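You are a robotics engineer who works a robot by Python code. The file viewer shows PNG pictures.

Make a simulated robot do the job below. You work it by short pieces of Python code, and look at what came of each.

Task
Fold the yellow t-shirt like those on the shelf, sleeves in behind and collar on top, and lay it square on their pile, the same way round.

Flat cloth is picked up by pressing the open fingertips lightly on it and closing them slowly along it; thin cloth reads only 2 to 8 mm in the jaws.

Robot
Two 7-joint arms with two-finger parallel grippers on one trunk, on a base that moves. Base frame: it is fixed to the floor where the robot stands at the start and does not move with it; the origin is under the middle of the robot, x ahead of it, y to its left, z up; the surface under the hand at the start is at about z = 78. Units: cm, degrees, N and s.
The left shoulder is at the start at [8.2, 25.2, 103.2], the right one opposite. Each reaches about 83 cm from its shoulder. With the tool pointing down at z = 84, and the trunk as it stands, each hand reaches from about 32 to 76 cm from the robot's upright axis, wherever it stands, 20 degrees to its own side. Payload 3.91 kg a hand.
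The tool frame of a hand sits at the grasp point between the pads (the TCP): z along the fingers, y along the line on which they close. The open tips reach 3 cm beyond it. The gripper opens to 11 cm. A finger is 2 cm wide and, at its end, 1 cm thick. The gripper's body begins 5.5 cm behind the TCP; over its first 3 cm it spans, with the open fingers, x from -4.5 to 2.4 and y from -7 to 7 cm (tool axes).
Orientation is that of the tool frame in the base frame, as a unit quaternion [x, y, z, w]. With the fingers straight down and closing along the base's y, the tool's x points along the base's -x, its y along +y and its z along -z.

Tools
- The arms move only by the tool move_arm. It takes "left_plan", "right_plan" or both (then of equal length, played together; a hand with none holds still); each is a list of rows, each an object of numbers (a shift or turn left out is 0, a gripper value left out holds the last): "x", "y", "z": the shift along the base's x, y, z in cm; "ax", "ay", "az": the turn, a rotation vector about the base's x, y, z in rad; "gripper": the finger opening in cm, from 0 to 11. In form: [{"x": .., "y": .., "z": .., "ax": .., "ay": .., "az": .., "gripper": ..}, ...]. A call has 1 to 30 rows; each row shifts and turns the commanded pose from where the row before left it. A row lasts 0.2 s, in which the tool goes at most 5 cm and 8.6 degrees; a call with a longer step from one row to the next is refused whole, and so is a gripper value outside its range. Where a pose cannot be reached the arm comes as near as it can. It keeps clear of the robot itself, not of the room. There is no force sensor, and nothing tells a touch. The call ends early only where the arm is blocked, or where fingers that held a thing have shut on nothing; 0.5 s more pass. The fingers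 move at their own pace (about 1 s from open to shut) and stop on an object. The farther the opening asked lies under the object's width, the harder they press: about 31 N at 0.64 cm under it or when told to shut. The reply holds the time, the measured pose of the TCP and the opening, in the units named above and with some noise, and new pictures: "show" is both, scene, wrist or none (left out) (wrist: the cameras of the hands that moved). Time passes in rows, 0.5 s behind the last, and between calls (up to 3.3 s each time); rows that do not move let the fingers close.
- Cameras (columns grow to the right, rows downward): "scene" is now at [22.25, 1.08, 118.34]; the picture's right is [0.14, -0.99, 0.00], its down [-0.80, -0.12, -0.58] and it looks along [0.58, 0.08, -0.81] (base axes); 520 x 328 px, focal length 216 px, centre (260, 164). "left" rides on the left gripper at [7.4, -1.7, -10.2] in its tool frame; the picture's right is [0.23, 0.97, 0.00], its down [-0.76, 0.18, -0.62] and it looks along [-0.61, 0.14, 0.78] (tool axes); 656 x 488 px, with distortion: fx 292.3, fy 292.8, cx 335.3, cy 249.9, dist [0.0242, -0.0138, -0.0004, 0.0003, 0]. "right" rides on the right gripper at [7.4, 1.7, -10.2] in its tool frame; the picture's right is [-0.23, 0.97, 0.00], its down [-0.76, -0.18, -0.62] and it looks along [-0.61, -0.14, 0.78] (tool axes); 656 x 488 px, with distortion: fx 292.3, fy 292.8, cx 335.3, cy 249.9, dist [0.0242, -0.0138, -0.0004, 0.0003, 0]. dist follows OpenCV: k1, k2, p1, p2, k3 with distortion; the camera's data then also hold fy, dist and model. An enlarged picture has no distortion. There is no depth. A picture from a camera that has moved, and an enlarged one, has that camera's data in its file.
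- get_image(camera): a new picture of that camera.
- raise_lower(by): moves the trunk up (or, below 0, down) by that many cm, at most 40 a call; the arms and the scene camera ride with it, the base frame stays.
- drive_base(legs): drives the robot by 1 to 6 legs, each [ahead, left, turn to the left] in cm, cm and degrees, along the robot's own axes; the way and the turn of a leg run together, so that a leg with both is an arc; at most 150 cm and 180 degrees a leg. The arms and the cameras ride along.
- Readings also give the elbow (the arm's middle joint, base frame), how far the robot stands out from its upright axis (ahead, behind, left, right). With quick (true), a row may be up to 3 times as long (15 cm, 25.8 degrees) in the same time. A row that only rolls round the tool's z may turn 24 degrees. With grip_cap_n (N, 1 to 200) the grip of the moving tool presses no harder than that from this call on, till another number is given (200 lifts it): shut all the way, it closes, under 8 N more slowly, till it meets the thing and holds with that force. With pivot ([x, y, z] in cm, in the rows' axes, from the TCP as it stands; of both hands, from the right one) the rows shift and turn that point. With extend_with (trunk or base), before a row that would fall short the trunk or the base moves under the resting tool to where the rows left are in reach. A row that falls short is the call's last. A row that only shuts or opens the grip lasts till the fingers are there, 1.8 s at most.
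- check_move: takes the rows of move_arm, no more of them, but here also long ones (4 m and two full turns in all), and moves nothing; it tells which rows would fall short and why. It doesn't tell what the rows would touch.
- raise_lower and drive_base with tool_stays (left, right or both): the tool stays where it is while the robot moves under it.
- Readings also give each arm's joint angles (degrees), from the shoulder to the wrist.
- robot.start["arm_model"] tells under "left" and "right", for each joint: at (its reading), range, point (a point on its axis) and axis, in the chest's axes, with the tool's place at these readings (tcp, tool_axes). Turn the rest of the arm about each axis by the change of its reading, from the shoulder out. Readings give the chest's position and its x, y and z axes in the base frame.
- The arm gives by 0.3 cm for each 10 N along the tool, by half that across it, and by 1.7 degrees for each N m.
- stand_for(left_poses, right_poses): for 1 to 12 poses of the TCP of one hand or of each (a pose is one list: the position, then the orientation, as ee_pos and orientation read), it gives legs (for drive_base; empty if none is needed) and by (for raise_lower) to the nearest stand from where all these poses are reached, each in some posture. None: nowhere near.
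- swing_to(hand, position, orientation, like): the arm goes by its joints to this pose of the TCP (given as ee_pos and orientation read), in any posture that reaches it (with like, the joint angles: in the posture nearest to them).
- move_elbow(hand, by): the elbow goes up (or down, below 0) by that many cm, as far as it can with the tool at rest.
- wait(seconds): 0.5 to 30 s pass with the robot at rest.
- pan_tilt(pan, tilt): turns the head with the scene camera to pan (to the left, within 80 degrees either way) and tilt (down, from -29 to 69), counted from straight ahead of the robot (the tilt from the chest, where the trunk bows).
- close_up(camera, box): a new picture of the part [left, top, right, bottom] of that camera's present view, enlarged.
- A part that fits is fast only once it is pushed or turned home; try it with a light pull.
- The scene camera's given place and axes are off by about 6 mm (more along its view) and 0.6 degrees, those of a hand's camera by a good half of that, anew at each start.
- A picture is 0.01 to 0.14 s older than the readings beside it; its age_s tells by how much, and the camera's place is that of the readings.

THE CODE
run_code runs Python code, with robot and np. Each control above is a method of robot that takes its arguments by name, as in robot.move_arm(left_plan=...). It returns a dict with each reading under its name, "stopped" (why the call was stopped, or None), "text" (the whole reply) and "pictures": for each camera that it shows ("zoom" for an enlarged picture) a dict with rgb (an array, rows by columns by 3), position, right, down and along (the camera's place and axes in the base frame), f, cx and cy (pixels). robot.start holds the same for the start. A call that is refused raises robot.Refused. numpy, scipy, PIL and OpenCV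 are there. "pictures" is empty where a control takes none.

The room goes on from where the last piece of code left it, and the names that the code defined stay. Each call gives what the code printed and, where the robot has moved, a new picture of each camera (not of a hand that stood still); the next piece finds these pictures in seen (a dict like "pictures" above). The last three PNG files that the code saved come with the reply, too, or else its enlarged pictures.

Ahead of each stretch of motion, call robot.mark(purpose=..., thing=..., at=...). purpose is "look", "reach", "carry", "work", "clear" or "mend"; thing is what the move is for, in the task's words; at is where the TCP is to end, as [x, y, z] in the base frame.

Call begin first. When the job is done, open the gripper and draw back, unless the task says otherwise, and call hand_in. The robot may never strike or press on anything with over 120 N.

Request:
begin()

```text
The code runs in /workdir/runs/start0.
clock: 0.0
left_ee_pos: [39.14, 18.77, 109.13]
left_orientation: [-0.002, 1.0, -0.001, 0.004]
left_width: 11.0
left_joint angles: [157.7, 44.4, -83.6, 113.6, 124.9, -106.0, 75.9]
left_elbow: [29.51, 46.3, 117.88]
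right_ee_pos: [42.12, -10.63, 111.29]
right_orientation: [0.004, 1.0, 0.001, -0.002]
right_width: 11.0
right_joint angles: [158.9, 28.9, -85.3, 99.9, -54.9, 104.5, -102.7]
right_elbow: [33.07, -38.7, 120.88]
trunk travel left (down, up): [-29.3, 22.1]
robot x, y, heading: [-0.11, -0.36, -0.0]
stands out: [46.0, 32.0, 53.0, 45.0]
chest position: [6.53, 0.0, 104.33]
chest axes: [[0.8292, 0.0, -0.559], [0.0, 1.0, 0.0], [0.559, 0.0, 0.8292]]
head pan, tilt: [8.2, 54.4]
at 0 s; pictures: scene, right, left
```

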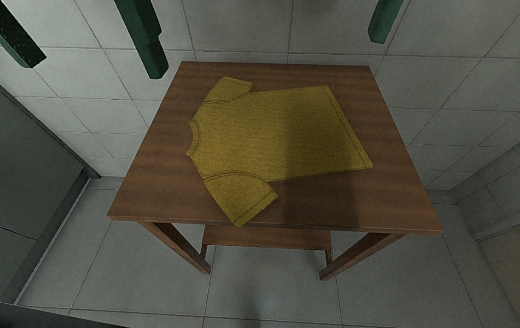

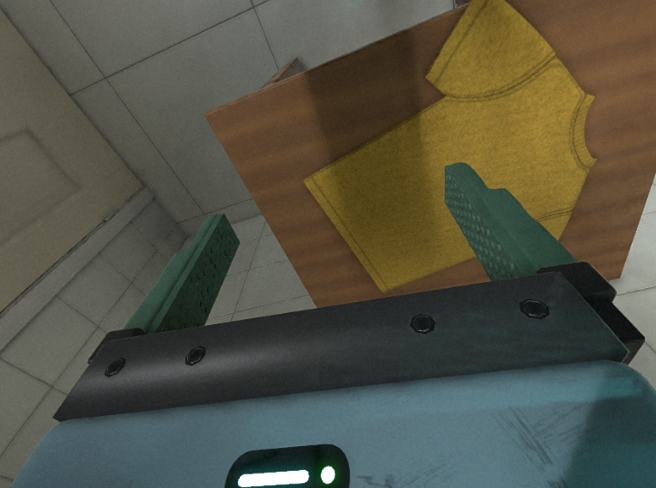

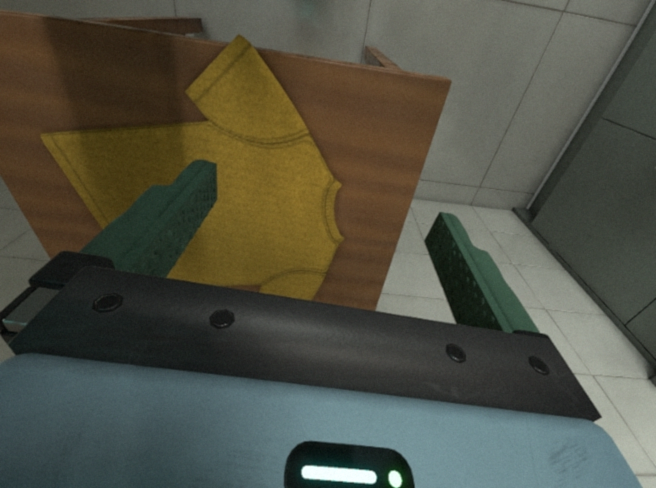

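```python
print(robot.start.keys())
for k,v in robot.start.items():
    if k not in ('pictures',): print(k, v)
for k,p in robot.start['pictures'].items():
    print(k,{a:b for a,b in p.items() if a!='rgb'})
r=robot.close_up(camera='scene',box=[160,50,400,250])
print(r['text'])
```

```text
dict_keys(['stopped', 'text', 'clock', 'left_ee_pos', 'left_orientation', 'left_width', 'left_joint angles', 'left_elbow', 'right_ee_pos', 'right_orientation', 'right_width', 'right_joint angles', 'right_elbow', 'trunk travel left (down, up)', 'robot x, y, heading', 'stands out', 'chest position', 'chest axes', 'head pan, tilt', 'pictures', 'arm_model'])
stopped None
text clock: 0.0
left_ee_pos: [39.14, 18.77, 109.13]
left_orientation: [-0.002, 1.0, -0.001, 0.004]
left_width: 11.0
left_joint angles: [157.7, 44.4, -83.6, 113.6, 124.9, -106.0, 75.9]
left_elbow: [29.51, 46.3, 117.88]
right_ee_pos: [42.12, -10.63, 111.29]
right_orientation: [0.004, 1.0, 0.001, -0.002]
right_width: 11.0
right_joint angles: [158.9, 28.9, -85.3, 99.9, -54.9, 104.5, -102.7]
right_elbow: [33.07, -38.7, 120.88]
trunk travel left (down, up): [-29.3, 22.1]
robot x, y, heading: [-0.11, -0.36, -0.0]
stands out: [46.0, 32.0, 53.0, 45.0]
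chest position: [6.53, 0.0, 104.33]
chest axes: [[0.8292, 0.0, -0.559], [0.0, 1.0, 0.0], [0.559, 0.0, 0.8292]]
head pan, tilt: [8.2, 54.4]
clock 0.0
left_ee_pos [39.14, 18.77, 109.13]
left_orientation [-0.002, 1.0, -0.001, 0.004]
left_width 11.0
left_joint angles [157.7, 44.4, -83.6, 113.6, 124.9, -106.0, 75.9]
left_elbow [29.51, 46.3, 117.88]
right_ee_pos [42.12, -10.63, 111.29]
right_orientation [0.004, 1.0, 0.001, -0.002]
right_width 11.0
right_joint angles [158.9, 28.9, -85.3, 99.9, -54.9, 104.5, -102.7]
right_elbow [33.07, -38.7, 120.88]
trunk travel left (down, up) [-29.3, 22.1]
robot x, y, heading [-0.11, -0.36, -0.0]
stands out [46.0, 32.0, 53.0, 45.0]
chest position [6.53, 0.0, 104.33]
chest axes [[0.8292, 0.0, -0.559], [0.0, 1.0, 0.0], [0.559, 0.0, 0.8292]]
head pan, tilt [8.2, 54.4]
arm_model {'left': {'at': [157.73, 44.37, -83.57, 113.64, 124.88, -105.99, 75.92], 'range': [[-66.0, 170.0], [-23.0, 147.0], [-147.0, 147.0], [2.0, 144.0], [-164.0, 164.0], [-115.0, 115.0], [-172.0, 172.0]], 'point': [[2.0, 18.2, 0.0], [2.0, 25.2, 0.0], [4.7, 32.18, 6.6], [11.49, 46.34, 24.07], [12.8, 38.26, 30.28], [13.59, 18.81, 37.86], [16.71, 18.8, 33.33]], 'axis': [[0.0, -1.0, 0.0], [-0.9254, 0.0, 0.379], [-0.2709, -0.6993, -0.6615], [0.9493, -0.08, -0.3041], [-0.0377, 0.9311, -0.3628], [-0.7989, -0.2462, -0.5488], [-0.5666, 0.0022, 0.824]], 'slides': [False, False, False, False, False, False, False], 'tcp': [24.36, 18.77, 22.2], 'tool_axes': [[-0.824, -0.003, -0.5666], [-0.0012, 1.0, -0.0035], [0.5666, -0.0022, -0.824]]}, 'right': {'at': [158.91, 28.9, -85.33, 99.9, -54.94, 104.46, -102.69], 'range': [[-66.0, 170.0], [-23.0, 147.0], [-147.0, 147.0], [2.0, 144.0], [-164.0, 164.0], [-115.0, 115.0], [-172.0, 172.0]], 'point': [[2.0, -18.2, 0.0], [2.0, -25.2, 0.0], [5.15, -30.02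, 8.16], [12.78, -38.66, 28.62], [14.17, -30.38, 34.54], [15.04, -10.68, 41.45], [18.1, -10.67, 36.88]], 'axis': [[0.0, -1.0, 0.0], [0.933, 0.0, -0.3598], [0.315, -0.4832, 0.8169], [-0.9441, -0.0712, 0.322], [0.0418, 0.9427, 0.3311], [-0.8101, 0.226, -0.541], [0.5559, 0.0025, -0.8313]], 'slides': [False, False, False, False, False, False, False], 'tcp': [25.6, -10.64, 25.66], 'tool_axes': [[-0.8313, 0.0065, -0.5558], [0.004, 1.0, 0.0057], [0.5559, 0.0025, -0.8313]]}}
scene {'position': array([ 22.25,   1.08, 118.34]), 'right': array([ 0.1424, -0.9898,  0.    ]), 'down': array([-0.8046, -0.1157, -0.5824]), 'along': array([ 0.5765,  0.0829, -0.8129]), 'f': 215.6, 'cx': 260.0, 'cy': 164.0, 'age_s': 0.079}
right {'position': array([ 34.74,  -8.9 , 121.47]), 'right': array([ 2.35e-01,  9.72e-01, -4.00e-04]), 'down': array([ 0.7627, -0.1843,  0.62  ]), 'along': array([ 0.6025, -0.146 , -0.7846]), 'f': 292.3, 'cx': 335.3, 'cy': 249.9, 'fy': 292.8, 'dist': array([ 0.0242, -0.0138, -0.0004,  0.0003,  0.    ]), 'model': 'radial', 'age_s': 0.076}
left {'position': array([ 31.7 ,  17.05, 119.21]), 'right': array([-0.2286,  0.9735, -0.0061]), 'down': array([0.7558, 0.1814, 0.6292]), 'along': array([ 0.6136,  0.1393, -0.7772]), 'f': 292.3, 'cx': 335.3, 'cy': 249.9, 'fy': 292.8, 'dist': array([ 0.0242, -0.0138, -0.0004,  0.0003,  0.    ]), 'model': 'radial', 'age_s': 0.084}
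1.64 times; it has an f, cx and cy of its own
at 0 s; pictures: 002_zoom.png
```

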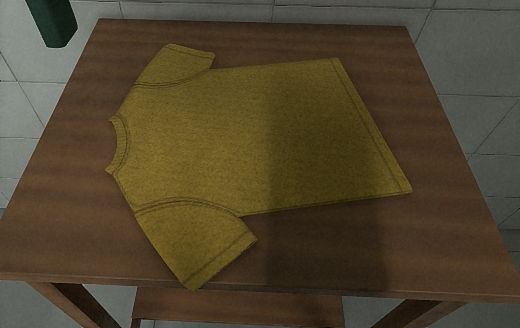

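```python
from PIL import Image
import cv2
S0=robot.start['pictures']
robot.mark(purpose='look',thing='shelf with the pile',at=[39.1,18.8,109.1])
r=robot.pan_tilt(pan=60,tilt=10)
print(r['text'])
pl=r['pictures']['scene']
Image.fromarray(pl['rgb']).resize((1040,656),Image.LANCZOS).save('l.png')
```

```text
clock: 2.1
left_ee_pos: [39.14, 18.77, 109.13]
left_orientation: [-0.002, 1.0, -0.001, 0.004]
left_width: 11.0
left_joint angles: [157.7, 44.4, -83.6, 113.6, 124.9, -106.0, 75.9]
left_elbow: [29.51, 46.3, 117.88]
right_ee_pos: [42.12, -10.63, 111.29]
right_orientation: [0.004, 1.0, 0.001, -0.002]
right_width: 11.0
right_joint angles: [158.9, 28.9, -85.3, 99.9, -54.9, 104.5, -102.7]
right_elbow: [33.07, -38.7, 120.88]
trunk travel left (down, up): [-29.3, 22.1]
robot x, y, heading: [-0.11, -0.36, -0.0]
stands out: [46.0, 32.0, 53.0, 45.0]
chest position: [6.53, 0.0, 104.33]
chest axes: [[0.8292, 0.0, -0.559], [0.0, 1.0, 0.0], [0.559, 0.0, 0.8292]]
head pan, tilt: [60.0, 10.0]
at 2 s; pictures: scene, l.png
```

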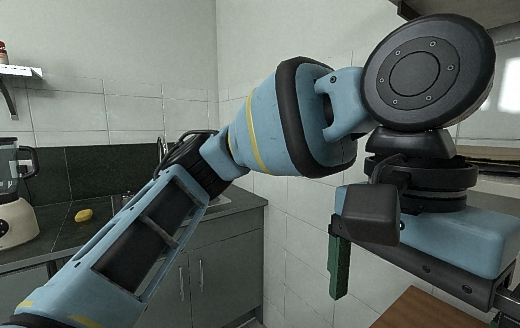

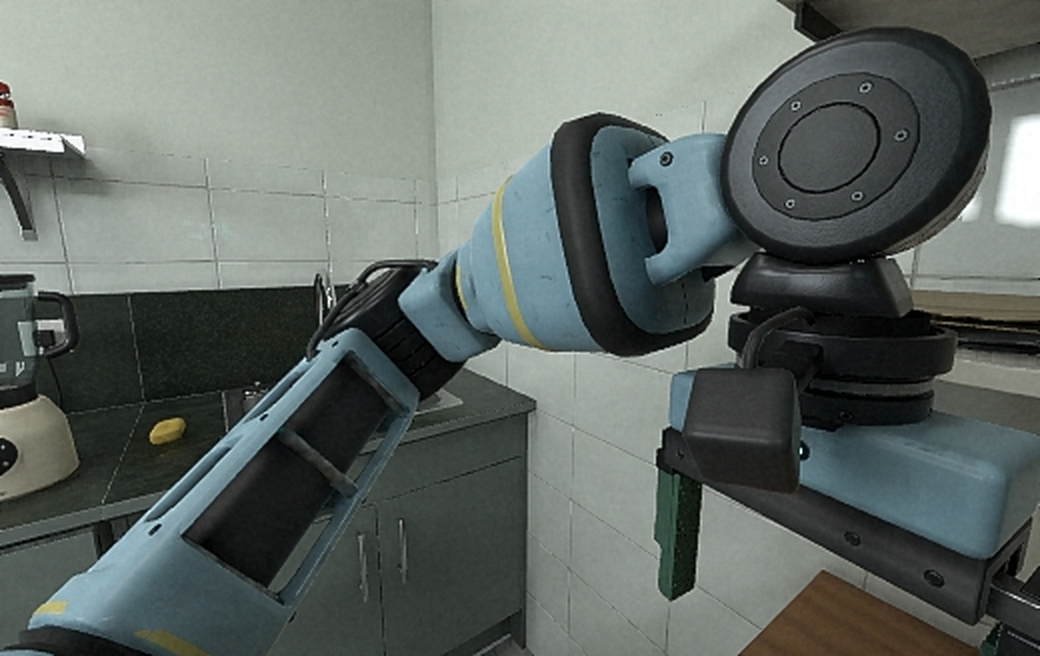

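```python
r=robot.pan_tilt(pan=5,tilt=5)
print(r['text'])
pl=r['pictures']['scene']
print({a:b for a,b in pl.items() if a!='rgb'})
Image.fromarray(pl['rgb']).resize((1040,656),Image.LANCZOS).save('l.png')
```

```text
clock: 3.8
left_ee_pos: [39.14, 18.76, 109.13]
left_orientation: [-0.002, 1.0, -0.001, 0.004]
left_width: 11.0
left_joint angles: [157.7, 44.4, -83.6, 113.6, 124.9, -106.0, 75.9]
left_elbow: [29.51, 46.3, 117.88]
right_ee_pos: [42.12, -10.63, 111.29]
right_orientation: [0.004, 1.0, 0.001, -0.002]
right_width: 11.0
right_joint angles: [158.9, 28.9, -85.3, 99.9, -54.9, 104.5, -102.7]
right_elbow: [33.07, -38.7, 120.88]
trunk travel left (down, up): [-29.3, 22.1]
robot x, y, heading: [-0.11, -0.36, -0.0]
stands out: [46.0, 32.0, 53.0, 45.0]
chest position: [6.53, 0.0, 104.33]
chest axes: [[0.8292, 0.0, -0.559], [0.0, 1.0, 0.0], [0.559, 0.0, 0.8292]]
head pan, tilt: [5.0, 5.1]
{'position': array([ 24.44,   0.85, 126.32]), 'right': array([ 0.088 , -0.9961,  0.    ]), 'down': array([-0.0885, -0.0078, -0.996 ]), 'along': array([ 0.9922,  0.0876, -0.0888]), 'f': 215.6, 'cx': 260.0, 'cy': 164.0, 'age_s': 0.072}
at 4 s; pictures: scene, l.png
```

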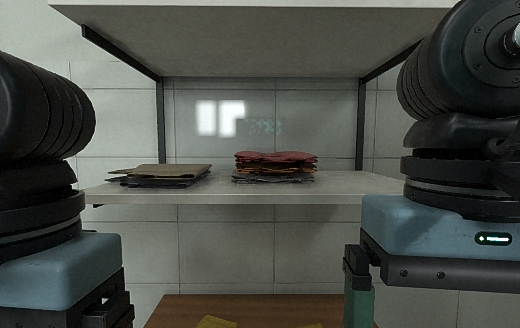

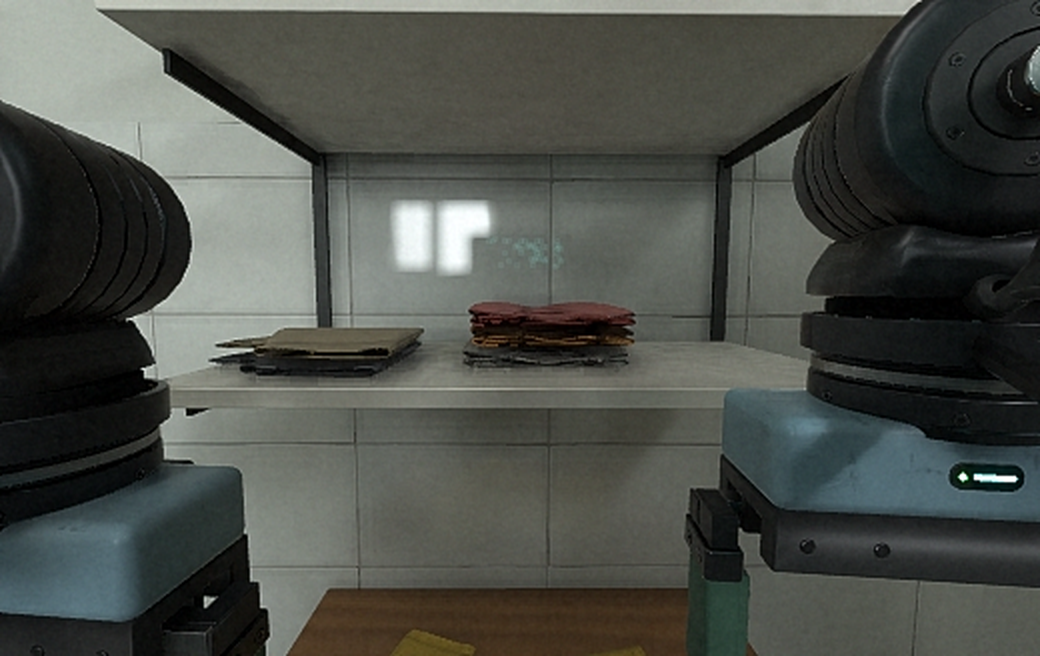

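```python
P1=pl
a=robot.close_up(camera='scene',box=[222,135,332,205])['pictures']['zoom']
b=robot.close_up(camera='scene',box=[100,140,220,210])['pictures']['zoom']
Z1a=a;Z1b=b
Image.fromarray(a['rgb']).resize((1040,656),Image.LANCZOS).save('a.png')
Image.fromarray(b['rgb']).resize((1040,656),Image.LANCZOS).save('b.png')
```

```text
at 4 s; pictures: a.png, b.png
```

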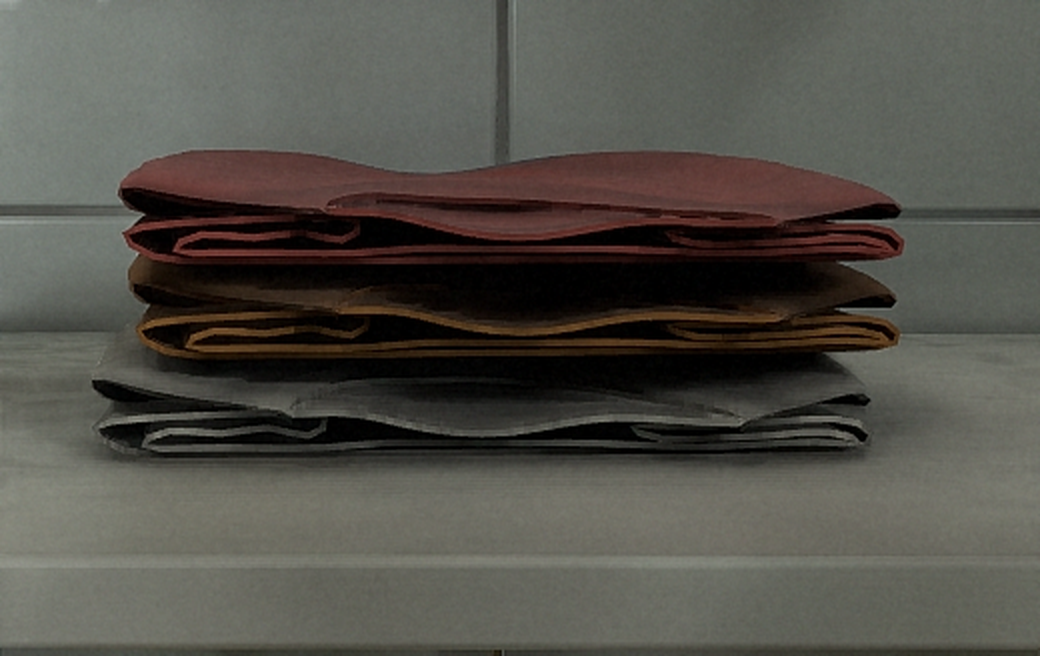

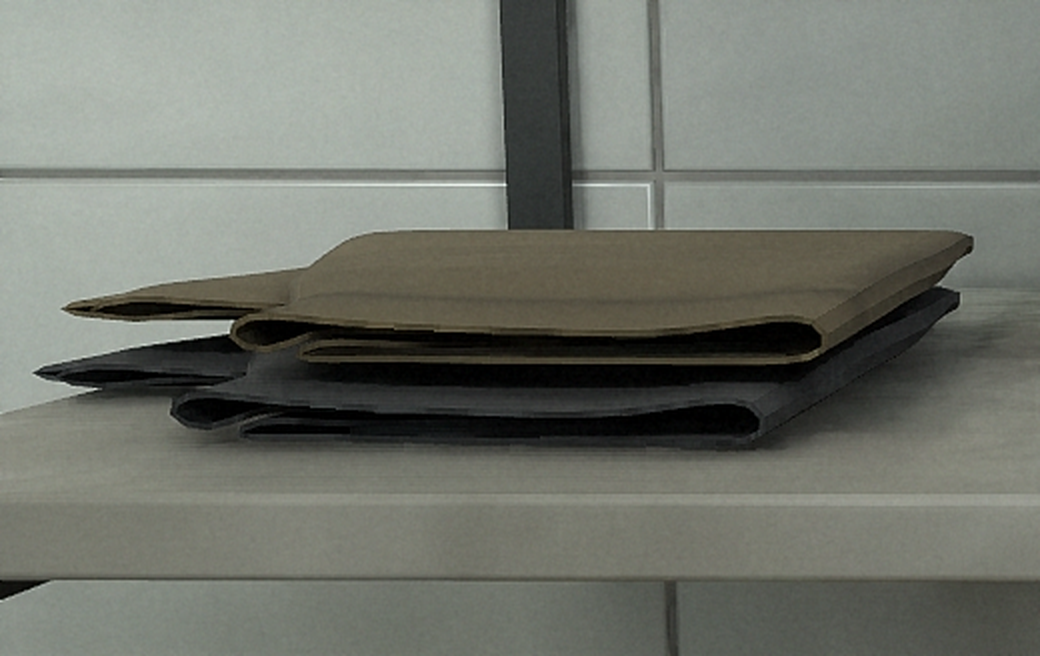

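```python
def ray(p,u,v):
    if 'dist' in p and p.get('dist') is not None and np.any(np.array(p['dist'])!=0):
        K=np.array([[p['f'],0,p['cx']],[0,p.get('fy',p['f']),p['cy']],[0,0,1]])
        x,y=cv2.undistortPoints(np.array([[[u,v]]],float),K,np.array(p['dist']))[0,0]
    else:
        x=(u-p['cx'])/p['f'];y=(v-p['cy'])/p.get('fy',p['f'])
    d=np.array(p['along'])+x*np.array(p['right'])+y*np.array(p['down'])
    return np.array(p['position'],float),d/np.linalg.norm(d)
def hit(p,u,v,val,ax=2):
    o,d=ray(p,u,v);t=(val-o[ax])/d[ax];return o+t*d
def proj(p,P):
    P=np.atleast_2d(np.array(P,float))-np.array(p['position'])
    z=P@np.array(p['along']);x=P@np.array(p['right'])/z;y=P@np.array(p['down'])/z
    if p.get('dist') is not None:
        k1,k2,p1,p2,k3=p['dist'];r2=x*x+y*y;s=1+k1*r2+k2*r2**2+k3*r2**3
        x,y=x*s+2*p1*x*y+p2*(r2+2*x*x), y*s+p1*(r2+2*y*y)+2*p2*x*y
    return np.stack([p['cx']+p['f']*x,p['cy']+p.get('fy',p['f'])*y],1)
def tri(obs):
    A=np.zeros((3,3));b=np.zeros(3)
    for p,u,v in obs:
        o,d=ray(p,u,v);M=np.eye(3)-np.outer(d,d);A+=M;b+=M@o
    X=np.linalg.solve(A,b)
    res=[np.linalg.norm(np.cross(X-ray(p,u,v)[0],ray(p,u,v)[1])) for p,u,v in obs]
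    return X.round(2),np.round(res,2)
np.set_printoptions(precision=2,suppress=True)
s=S0['scene']
for n,(u,v) in dict(tl=(181,62),tr=(369,66),br=(443,231),bl=(107,215)).items(): print(n,hit(s,u,v,78))
print('wall',hit(s,100,177,0),hit(s,440,191,0))
print('hem near',tri([(s,373,167),(S0['right'],304,180),(S0['left'],41,134)]))
print('tab bl',tri([(s,107,215),(S0['left'],451,79)]))
print('tab br',tri([(s,443,231),(S0['right'],206,113)]))
print('collar',tri([(s,186,153),(S0['right'],594,96),(S0['left'],341,183)]))
print('collar',tri([(s,189,123),(S0['right'],596,160),(S0['left'],343,239)]))
print('sleeve',tri([(s,278,196),(S0['right'],426,77),(S0['left'],186,92)]))
print('hem far',tri([(s,328,86),(S0['right'],384,292)]))
def ortho(p,z,x0=25,x1=95,y0=-45,y1=45,sc=12,grid=True,gain=1.0):
    xs=x1-(np.arange(int((x1-x0)*sc))+.5)/sc; ys=y1-(np.arange(int((y1-y0)*sc))+.5)/sc
    X,Y=np.meshgrid(xs,ys,indexing='ij')
    uv=proj(p,np.stack([X.ravel(),Y.ravel(),np.full(X.size,z)],1)).astype(np.float32)
    im=cv2.remap(p['rgb'],uv[:,0].reshape(X.shape)-.5,uv[:,1].reshape(X.shape)-.5,cv2.INTER_CUBIC)
    im=np.clip(im.astype(float)*gain,0,255).astype(np.uint8).copy()
    if grid:
        ov=im.copy()
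        for x in range(int(np.ceil(x0/5)*5),int(x1)+1,5):
            r=int((x1-x)*sc);cv2.line(ov,(0,r),(im.shape[1],r),(255,255,255),1);cv2.putText(im,str(x),(2,r-2),0,.45,(0,255,255),1);cv2.putText(ov,str(x),(2,r-2),0,.45,(0,255,255),1)
        for y in range(int(np.ceil(y0/5)*5),int(y1)+1,5):
            c=int((y1-y)*sc);cv2.line(ov,(c,0),(c,im.shape[0]),(255,255,255),1);cv2.putText(im,str(y),(c+2,12),0,.45,(0,255,255),1);cv2.putText(ov,str(y),(c+2,12),0,.45,(0,255,255),1)
        im=cv2.addWeighted(im,.75,ov,.25,0)
    return im
Image.fromarray(ortho(s,78,gain=1.5)).save('o.png')
```

```text
tl [90.19 38.64 78.  ]
tr [ 96.89 -25.77  78.  ]
br [ 40.41 -31.11  78.  ]
bl [34.35 33.24 78.  ]
wall [ 81.18 114.18   0.  ] [ 101.69 -100.18    0.  ]
hem near (array([ 52.81, -18.79,  79.25]), array([0.91, 0.56, 0.48]))
tab bl (array([34.29, 31.71, 79.6 ]), array([0.49, 0.49]))
tab br (array([ 39.61, -27.96,  81.03]), array([0.9, 0.9]))
collar (array([50.72, 22.23, 78.93]), array([0.36, 0.32, 0.1 ]))
collar (array([60.39, 24.96, 79.02]), array([0.21, 0.42, 0.32]))
sleeve (array([43.3 ,  0.59, 78.59]), array([0.38, 0.25, 0.3 ]))
hem far (array([75.68, -9.68, 83.3 ]), array([0.27, 0.27]))
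at 4 s; pictures: o.png
```

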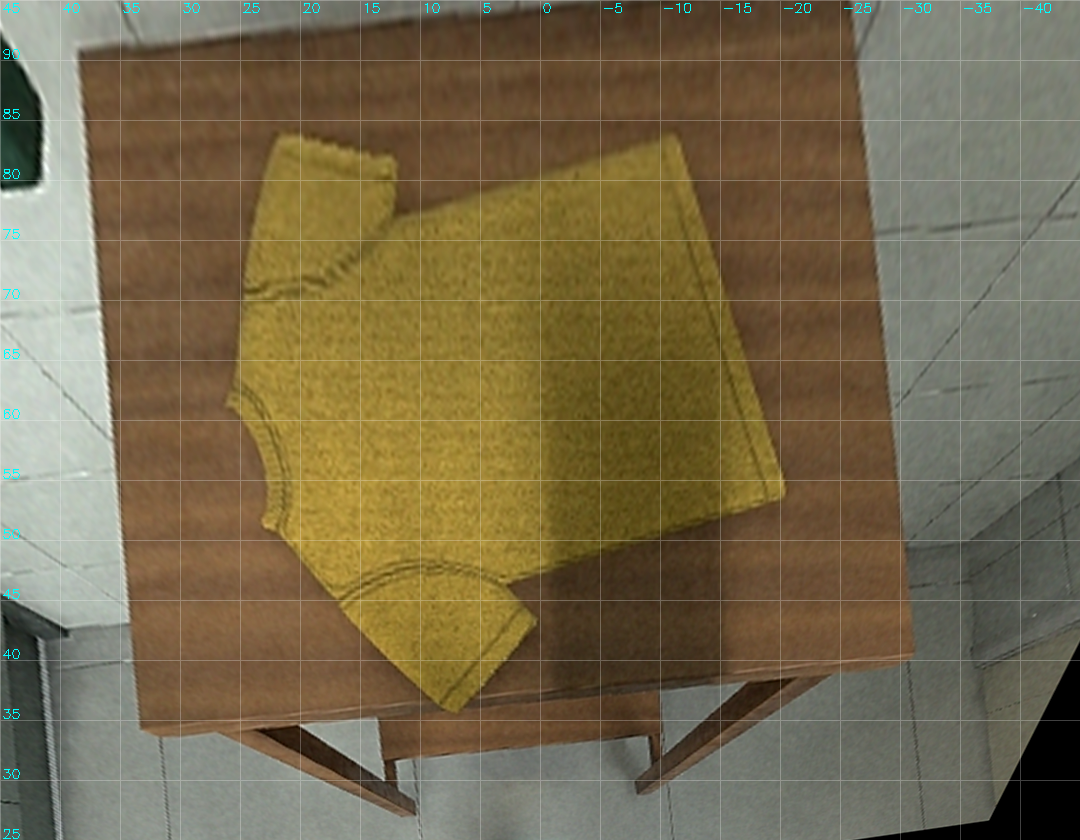

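```python
th=np.radians(5.7);nW=np.array([np.cos(th),np.sin(th),0]);tW=np.array([-np.sin(th),np.cos(th),0])
def hitp(p,u,v,n,val):
    o,d=ray(p,u,v);return o+d*(val-o@n)/(d@n)
print('table far edge in P1', hit(P1,165,294.5,78),hit(P1,340,294.5,78), hit(P1,165,294.5,78)@nW, hit(s,181,62,78)@nW)
for W in (93,95):
    B=hitp(P1,340,171,nW,W);print('W',W,'shelf back',B,'upper back',hitp(P1,260,77,nW,W))
    zs=B[2]
    F=hit(P1,260,194.5,zs);print(' front',F,F@nW,' under',hitp(P1,260,204,nW,F@nW),'upper',hitp(P1,260,6,nW,F@nW))
    L=hit(Z1a,95/2,452/2,zs);R=hit(Z1a,870/2,450/2,zs);print(' pile',L,R,np.linalg.norm(L-R),L@nW)
    for (u,v) in [(120,190),(901,210),(123,240),(904,245),(327,210),(782,222),(358,232),(668,238),(175,245),(520,240)]:
        X=hitp(Z1a,u/2,v/2,nW,L@nW);print('  ',(u,v),X,X@tW)
a=robot.close_up(camera='scene',box=[228,145,282,187])['pictures']['zoom']
b=robot.close_up(camera='scene',box=[268,145,322,187])['pictures']['zoom']
def br(im,g=0.6): return (255*(im/255.)**g).astype(np.uint8)
Image.fromarray(br(a['rgb'])).resize((1040,int(1040*a['rgb'].shape[0]/a['rgb'].shape[1])),Image.LANCZOS).save('a.png')
Image.fromarray(br(b['rgb'])).resize((1040,int(1040*a['rgb'].shape[0]/a['rgb'].shape[1])),Image.LANCZOS).save('b.png')
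```

```text
table far edge in P1 [87.3 37.3 78. ] [ 92.29 -19.18  78.  ] 90.57741905151381 93.57798099022868
W 93 shelf back [ 95.33 -18.73 117.92] upper back [ 92.78   6.88 147.14]
 front [ 60.28   4.01 117.92] 60.37960895332705  under [ 60.28   4.01 116.27] upper [ 60.28   4.01 148.06]
 pile [ 70.46  11.16 117.92] [ 72.33  -6.96 117.92] 18.21192547029173 71.21964499245144
   (120, 190) [ 70.52  10.51 124.05] 3.4525685660738756
   (901, 210) [ 72.33  -7.54 123.58] -14.690909620235965
   (123, 240) [ 70.53  10.45 122.89] 3.3953420201181284
   (904, 245) [ 72.34  -7.63 122.76] -14.780490116471732
   (327, 210) [ 71.     5.74 123.59] -1.3371147338591716
   (782, 222) [ 72.05  -4.79 123.3 ] -11.920515308986735
   (358, 232) [ 71.07   5.03 123.07] -2.0560416590069135
   (668, 238) [ 71.79  -2.15 122.93] -9.26868491173128
   (175, 245) [ 70.65   9.25 122.77] 2.191277259719529
   (520, 240) [ 71.45   1.28 122.88] -5.82239848145199
W 95 shelf back [ 97.4  -19.3  117.67] upper back [ 94.77   7.06 147.74]
 front [ 61.32   4.11 117.67] 61.42852751183884  under [ 61.32   4.11 115.98] upper [ 61.32   4.11 148.69]
 pile [ 71.8   11.46 117.67] [ 73.72  -7.19 117.67] 18.742913106331404 72.58461608041097
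   (120, 190) [ 71.87  10.79 123.99] 3.599344331026632
   (901, 210) [ 73.72  -7.79 123.5 ] -15.07312583954108
   (123, 240) [ 71.87  10.73 122.79] 3.5404492855810688
   (904, 245) [ 73.73  -7.88 122.66] -15.165318148350373
   (327, 210) [ 72.36   5.89 123.51] -1.329987169035439
   (782, 222) [ 73.44  -4.95 123.21] -12.221957799636542
   (358, 232) [ 72.43   5.15 122.98] -2.0698751567074116
   (668, 238) [ 73.17  -2.24 122.83] -9.492810528000408
   (175, 245) [ 72.     9.5  122.67] 2.301278764300365
   (520, 240) [ 72.82   1.29 122.78] -5.946044031090343
at 4 s; pictures: a.png, b.png
```

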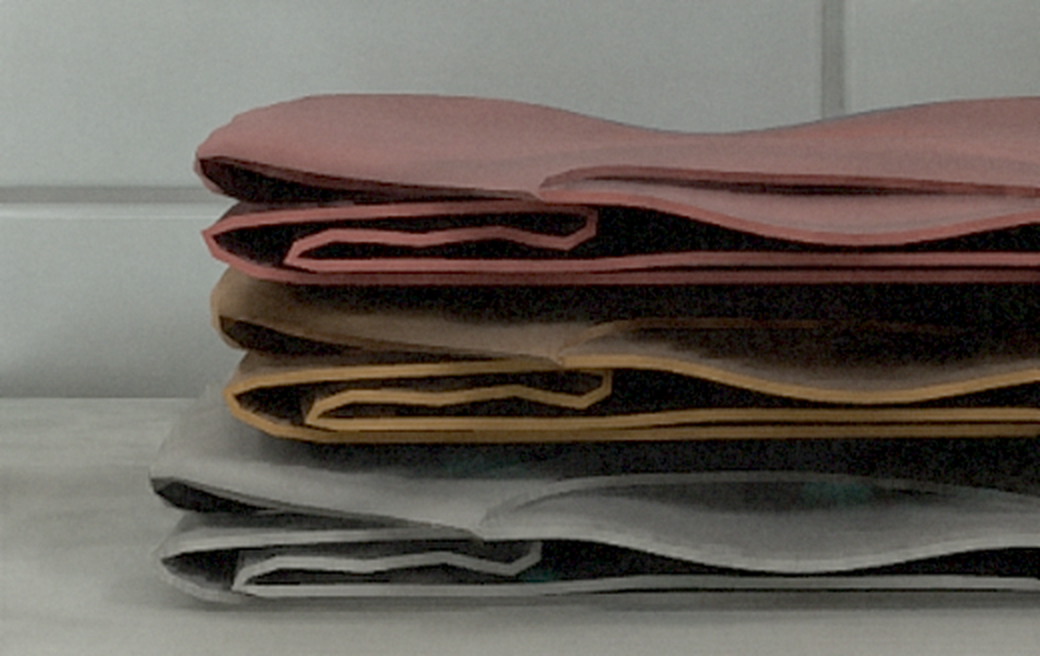

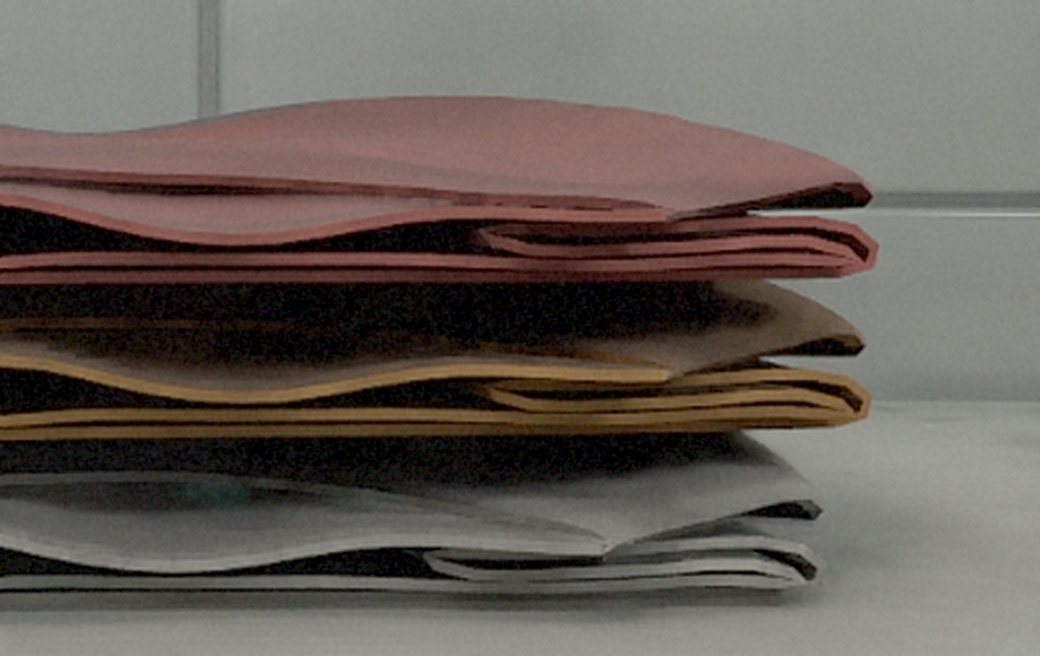

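```python
robot.mark(purpose='look',thing='yellow t-shirt',at=[39.1,18.8,109.1])
r=robot.pan_tilt(pan=5,tilt=50)
P2=r['pictures']['scene']
def mosaic(boxes,z,cam='scene',x0=25,x1=95,y0=-45,y1=45,sc=12,gain=1.5,grid=True):
    zs=[robot.close_up(camera=cam,box=list(map(int,b)))['pictures']['zoom'] for b in boxes]
    return zs,mos(zs,z,x0,x1,y0,y1,sc,gain,grid)
def mos(zs,z,x0=25,x1=95,y0=-45,y1=45,sc=12,gain=1.5,grid=True):
    acc=None
    for p in zs:
        im=ortho(p,z,x0,x1,y0,y1,sc,False).astype(float)
        q=dict(p);m=np.zeros_like(p['rgb']);m[3:-3,3:-3]=255;q['rgb']=m
        w=(ortho(q,z,x0,x1,y0,y1,sc,False)>250)
        if acc is None: acc=im*w
        else: acc=np.where(w,im,acc)
    im=np.clip(acc*gain,0,255).astype(np.uint8).copy()
    if grid:
        ov=im.copy()
        for x in range(int(np.ceil(x0/5)*5),int(x1)+1,5):
            r=int((x1-x)*sc);cv2.line(ov,(0,r),(im.shape[1],r),(255,255,255),1)
            for I in (im,ov): cv2.putText(I,str(x),(2,r-2),0,.45,(0,255,255),1)
        for y in range(int(np.ceil(y0/5)*5),int(y1)+1,5):
            c=int((y1-y)*sc);cv2.line(ov,(c,0),(c,im.shape[0]),(255,255,255),1)
            for I in (im,ov): cv2.putText(I,str(y),(c+2,12),0,.45,(0,255,255),1)
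        im=cv2.addWeighted(im,.8,ov,.2,0)
    return im
boxes=[[90,60,450,287]]+[[x,y,x+130,y+82] for x in (160,270) for y in (70,130,185)]
ZS0,im=mosaic(boxes,78.3,x0=30,x1=98,y0=-35,y1=42,sc=14)
Image.fromarray(im).save('o.png')
c=robot.close_up(camera='scene',box=[150,120,240,190])['pictures']['zoom']
Image.fromarray(br(c['rgb'],.7)).resize((2*c['rgb'].shape[1],2*c['rgb'].shape[0]),Image.LANCZOS).save('a.png')
print({a:b for a,b in P2.items() if a!='rgb'})
```

```text
{'position': array([ 22.75,   0.7 , 118.93]), 'right': array([ 0.09, -1.  ,  0.  ]), 'down': array([-0.76, -0.07, -0.64]), 'along': array([ 0.64,  0.06, -0.77]), 'f': 215.6, 'cx': 260.0, 'cy': 164.0, 'age_s': 0.092}
at 5 s; pictures: scene, o.png, a.png
```

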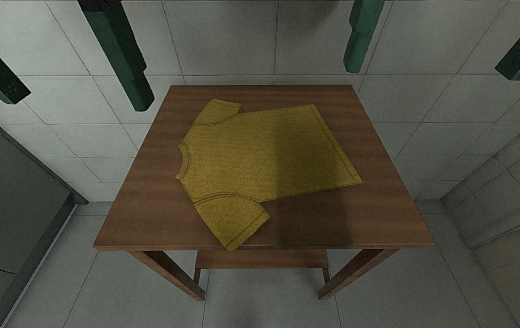

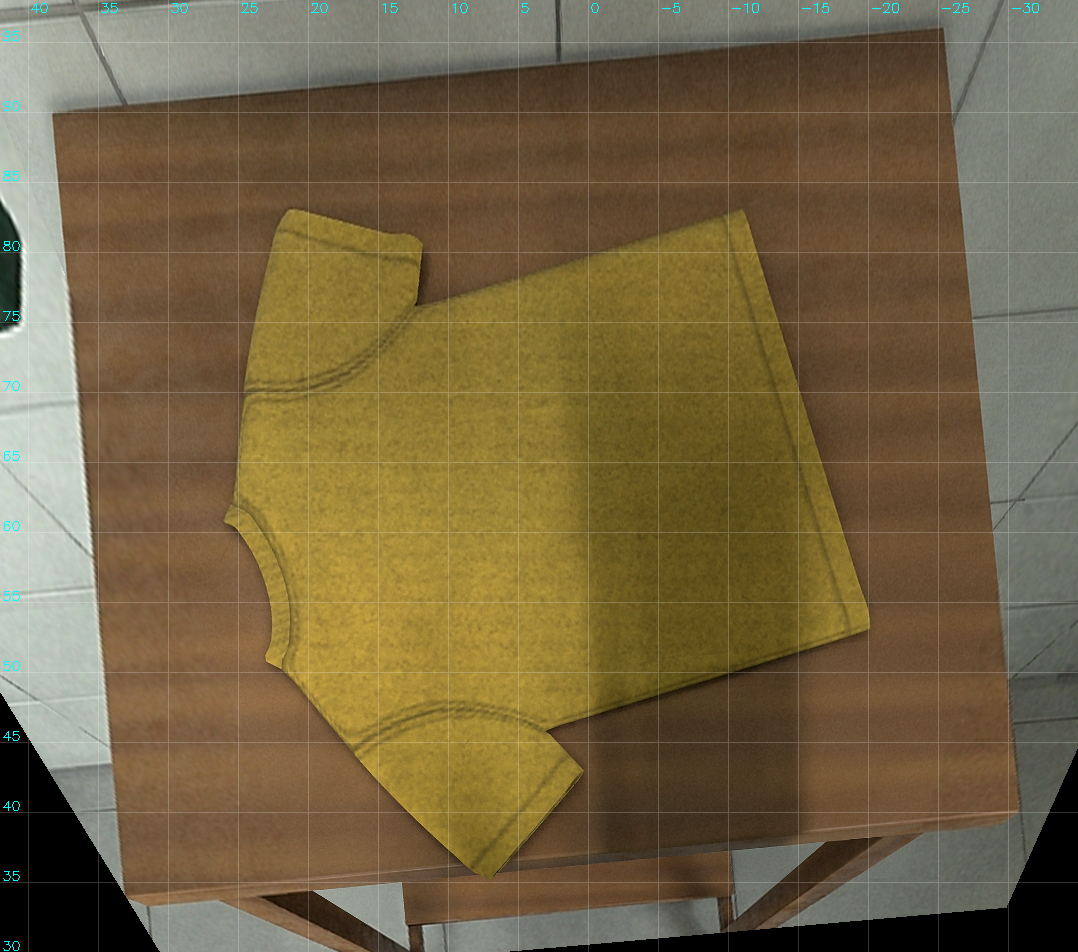

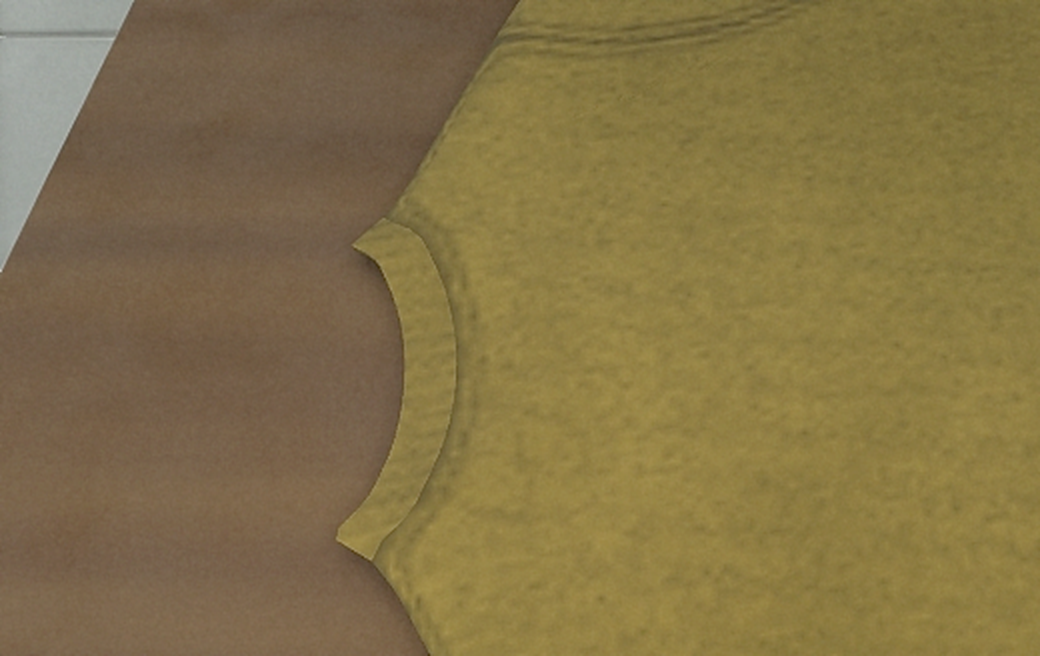

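```python
from scipy.spatial.transform import Rotation as Rot, Slerp
R0=Rot.from_matrix(np.diag([-1,1,-1.]))
def ori(yaw,tilt,roll=0): return Rot.from_euler('z',yaw,degrees=True)*Rot.from_euler('y',-tilt,degrees=True)*R0*Rot.from_euler('z',roll,degrees=True)
def tcp_of(tip,R): return np.array(tip,float)-3*R.apply([0,0,1])
st=robot.start
CMD={h:[np.array(st[h+'_ee_pos'],float),Rot.from_quat(st[h+'_orientation']),11.0] for h in('left','right')}
last=r
def sync(r,hs=('left','right')):
    for h in hs: CMD[h][0]=np.array(r[h+'_ee_pos'],float);CMD[h][1]=Rot.from_quat(r[h+'_orientation'])
def rows_of(h,poses,start=None):
    p,R,g=start or CMD[h];out=[]
    for (q,Q,gg) in poses:
        d=np.array(q)-p;w=(Q*R.inv()).as_rotvec()
        row=dict(x=d[0],y=d[1],z=d[2],ax=w[0],ay=w[1],az=w[2]);row={k:round(float(v),5) for k,v in row.items()}
        if gg is not None: row['gripper']=round(float(gg),3)
        out.append(row);p,R=np.array(q,float),Q
    return out
def ease(n):
    t=np.arange(1,n+1)/n;return 0.35*t+0.65*(3*t**2-2*t**3)
def line(a,b,n,e=True):
    ts=ease(n) if e else np.arange(1,n+1)/n
    sl=Slerp([0,1],Rot.concatenate([a[1],b[1]]))
    return [(np.array(a[0])*(1-t)+np.array(b[0])*t,sl(min(t,1)),None if b[2] is None else (b[2] if a[2] is None else a[2]*(1-t)+b[2]*t)) for t in ts]
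def rep(r):
    for h in('left','right'):
        R=Rot.from_quat(r[h+'_orientation'])
        print(h,'pos',r[h+'_ee_pos'],'err',(np.array(r[h+'_ee_pos'])-CMD[h][0]).round(2),'roterr',np.degrees((R*CMD[h][1].inv()).as_rotvec()).round(1),'w',r[h+'_width'],'elb',r[h+'_elbow'],'q',r[h+'_joint angles'])
    print('stopped',r['stopped'],'t',r['clock'],'base',r['robot x, y, heading'],'chest',r['chest position'])
def go(L=None,Rr=None,show='none',quiet=False,**kw):
    global last
    a={}
    if L: a['left_plan']=rows_of('left',L)
    if Rr: a['right_plan']=rows_of('right',Rr)
    r=robot.move_arm(show=show,**a,**kw);last=r
    for h,P in(('left',L),('right',Rr)):
        if P:
            CMD[h][0]=np.array(P[-1][0],float);CMD[h][1]=P[-1][1]
            gs=[p[2] for p in P if p[2] is not None]
            if gs: CMD[h][2]=gs[-1]
    if not quiet or r['stopped']: rep(r)
    if r['stopped']: print(r['text'])
    return r
def chk(L=None,Rr=None):
    a={}
    if L: a['left_plan']=rows_of('left',L)
    if Rr: a['right_plan']=rows_of('right',Rr)
    r=robot.check_move(**a);print(r['text']);return r
C0=np.array([55.85,24.5,0]);YAW=16.9
U=np.array([np.sin(np.radians(YAW)),-np.cos(np.radians(YAW)),0]);V=np.array([np.cos(np.radians(YAW)),np.sin(np.radians(YAW)),0]);Z=np.array([0,0,1.])
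def sh(a,b,z): return C0+a*U+b*V+z*Z
def P_(a,b,z,tilt,g,yaw=None):
    R=ori(YAW if yaw is None else yaw,tilt);return (tcp_of(sh(a,b,z),R),R,g)
L=[P_(12.6,-21.5,82,20,3.5),P_(12.6,-21.5,78.5,20,3.5),P_(12.6,-10,88,0,0),P_(12.6,1.5,80,-20,0)]
Rr=[P_(38.8,-14.3,82,20,3.5),P_(38.8,-14.3,78.5,20,3.5),P_(37,-10,83,0,0),P_(37,-5.8,80,-20,0)]
c=chk(L,Rr);print(c.keys())
for T in (0,15,30):
    L=[P_(12.6,21.5,78.5,T,3.5)];Rr=[P_(38.8,14.3,78.5,T,3.5)]
    print(T,robot.stand_for(left_poses=[list(p[0])+list(p[1].as_quat()) for p in L],right_poses=[list(p[0])+list(p[1].as_quat()) for p in Rr])['text'])
```

```text
every row is in reach
dict_keys(['stopped', 'text', 'every row is in reach', 'pictures'])
0 legs: [[22.5, 0.0, 0.0]]
by: -10.0
15 legs: [[22.5, 0.0, 0.0]]
by: 0.0
30 legs: [[15.0, 0.0, 0.0]]
by: 0.0
at 5 s; pictures: scene
```

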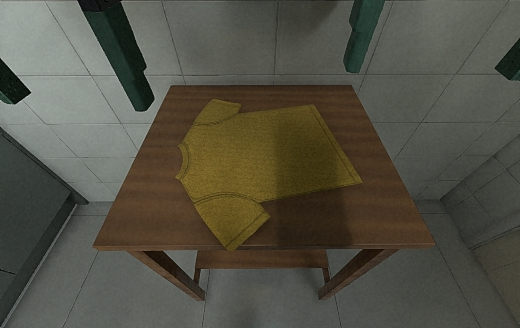

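```python
Lp=P_(12.6,-21.5,81.5,20,3.6);Rp=P_(38.8,-14.3,81.5,20,3.6)
robot.mark(purpose='reach',thing='yellow t-shirt: near sleeve and near hem corner',at=[float(x) for x in P_(12.6,-21.5,78.3,20,3.6)[0]])
r=go(line(CMD['left'],Lp,11),line(CMD['right'],Rp,11))
```

```text
left pos [37.96, 5.87, 84.31] err [ 0.   -0.03 -0.01] roterr [-0.2  0.2  0. ] w 3.61 elb [39.7, 32.3, 111.59] q [140.4, 17.3, -105.8, 131.8, 79.3, -84.4, 131.7]
right pos [52.49, -17.11, 84.33] err [ 0.02 -0.03  0.01] roterr [-0.2  0.3 -0.1] w 3.61 elb [33.6, -46.7, 106.21] q [132.1, 45.2, -101.5, 116.8, -104.4, 71.3, -121.9]
stopped None t 7.9 base [-0.11, -0.36, -0.0] chest [6.53, 0.01, 104.34]
at 8 s; pictures: scene, right, left
```

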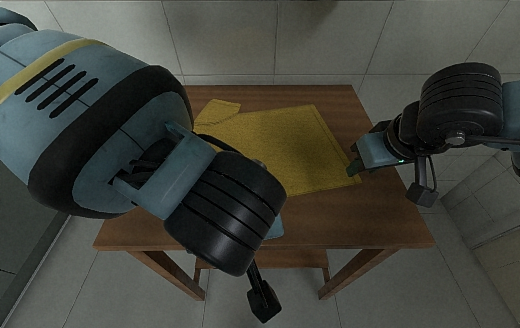

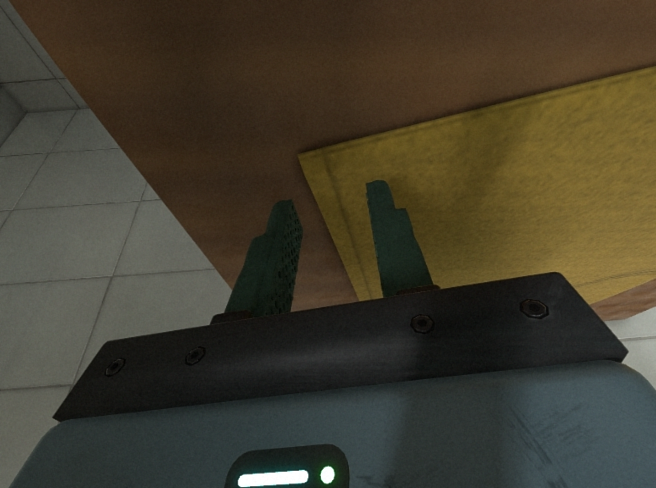

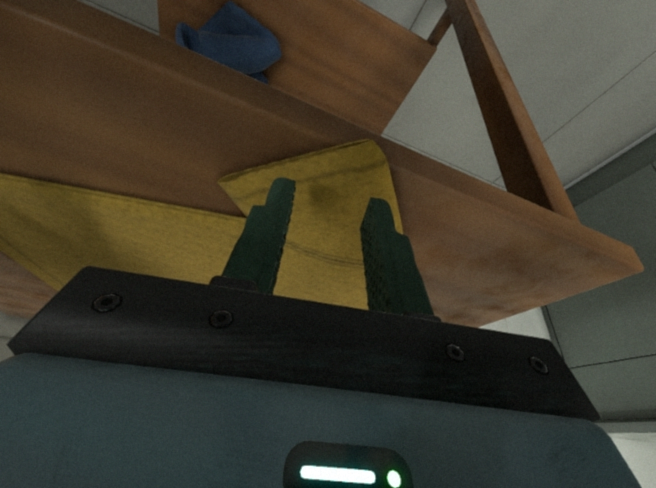

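```python
H1=dict(seen)
def crop(p,u,v,r=20,k=12):
    im=Image.fromarray(br(p['rgb'],.7)).crop((u-r,v-r,u+r,v+r)).resize((2*r*k//2,2*r*k//2),Image.BICUBIC);a=np.array(im);c=r*k//2
    cv2.drawMarker(a,(c,c),(255,0,0),cv2.MARKER_CROSS,14,1);return a
A=[crop(S0['right'],304,180),crop(H1['right'],298,154),crop(S0['left'],41,134),crop(S0['left'],186,92)]
B=[crop(H1['left'],218,181),crop(S0['left'],451,79),crop(H1['left'],643,267),crop(S0['right'],426,77)]
Image.fromarray(np.vstack([np.hstack(A),np.hstack(B)])).save('a.png')
print('hem',tri([(S0['right'],304,180),(H1['right'],298,154)]),tri([(S0['left'],41,134),(H1['right'],298,154)]))
print('sleeve in',tri([(S0['left'],186,92),(H1['left'],218,181)]),tri([(S0['right'],426,77),(H1['left'],218,181)]))
def ab(X): d=np.array(X)-C0;return np.array([d@U,d@V,X[2]]).round(2)
for z in (78,78.5,79):
    print(z,'hem',ab(hit(H1['right'],298,154,z)),'sl in',ab(hit(H1['left'],218,181,z)),'sl out',ab(hit(H1['left'],373,139,z)))
def tipdraw(p,h,poses,col=(255,0,0)):
    im=br(p['rgb'],.7).copy()
    for (q,Q,g) in poses:
        for s_ in(-1,1):
            pts=[q+Q.apply([x,s_*(g/2+y),3]) for x,y in((-1,0),(1,0),(1,1),(-1,1))]
            cv2.polylines(im,[proj(p,pts).round().astype(np.int32)],True,col,1)
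    return im
Image.fromarray(np.hstack([tipdraw(H1['left'],'left',[Lp,P_(12.6,-21.5,78.6,20,3.6)])[60:300,150:520],tipdraw(H1['right'],'right',[Rp,P_(38.8,-14.3,78.6,20,3.6)])[60:300,150:520]])).resize((1480,480),Image.BICUBIC).save('b.png')
```

```text
hem (array([ 53.43, -18.68,  77.52]), array([0.08, 0.08])) (array([ 53.15, -18.82,  78.47]), array([0.36, 0.36]))
sleeve in (array([43.58,  0.55, 78.96]), array([0.17, 0.17])) (array([43.05,  0.53, 79.56]), array([0.1, 0.1]))
78 hem [ 40.56 -15.21  78.  ] sl in [ 19.94 -17.5   78.  ] sl out [ 11.27 -23.3   78.  ]
78.5 hem [ 40.43 -15.6   78.5 ] sl in [ 19.73 -18.08  78.5 ] sl out [ 11.38 -23.66  78.5 ]
79 hem [ 40.3  -15.99  79.  ] sl in [ 19.52 -18.65  79.  ] sl out [ 11.5  -24.02  79.  ]
at 8 s; pictures: a.png, b.png
```

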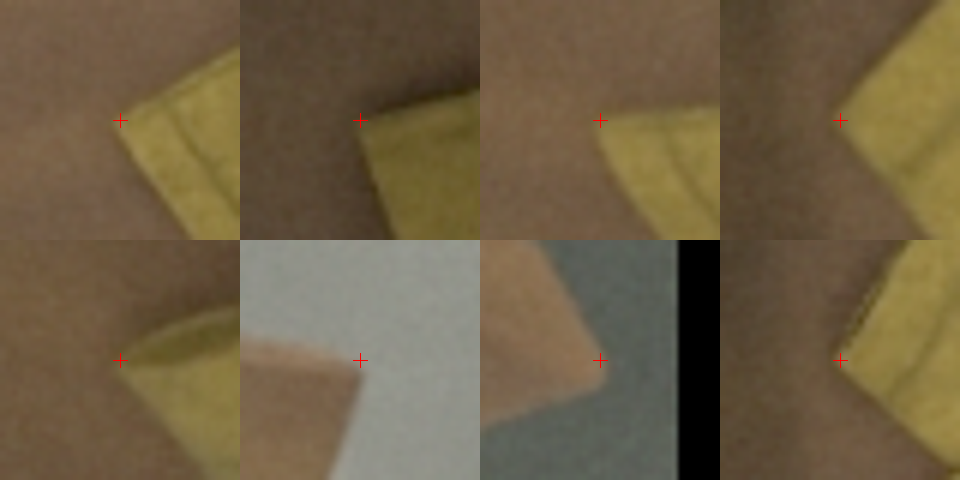

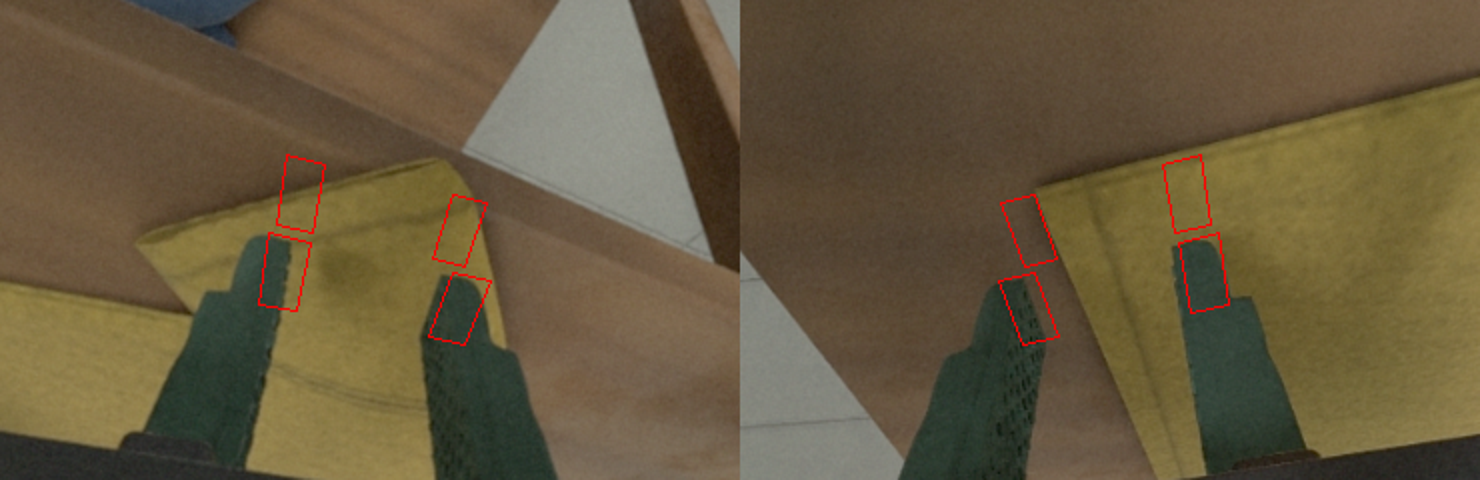

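```python
def fix(p,h):
    q=dict(p);q['position']=np.array(p['position'])+{'left':.36,'right':.23}[h]*np.array(p['right']);return q
aL,bL,aR,bR=12.5,-20.7,37.2,-13.9
r=go(line(CMD['left'],P_(aL,bL,78.8,20,3.6),4),line(CMD['right'],P_(aR,bR,78.8,20,3.6),4))
```

```text
left pos [38.64, 6.18, 81.79] err [-0.06 -0.04  0.17] roterr [-0.3  0.2 -0.1] w 3.61 elb [40.01, 32.38, 110.31] q [138.7, 17.3, -109.4, 130.9, 75.2, -82.2, 131.8]
right pos [52.31, -15.41, 81.59] err [-0.07  0.02 -0.03] roterr [-0.2  0.2 -0.1] w 3.61 elb [34.79, -45.41, 104.7] q [129.2, 42.3, -102.6, 116.3, -108.3, 70.0, -118.6]
stopped None t 9.0 base [-0.12, -0.36, -0.0] chest [6.53, -0.01, 104.14]
at 9 s; pictures: scene, right, left
```

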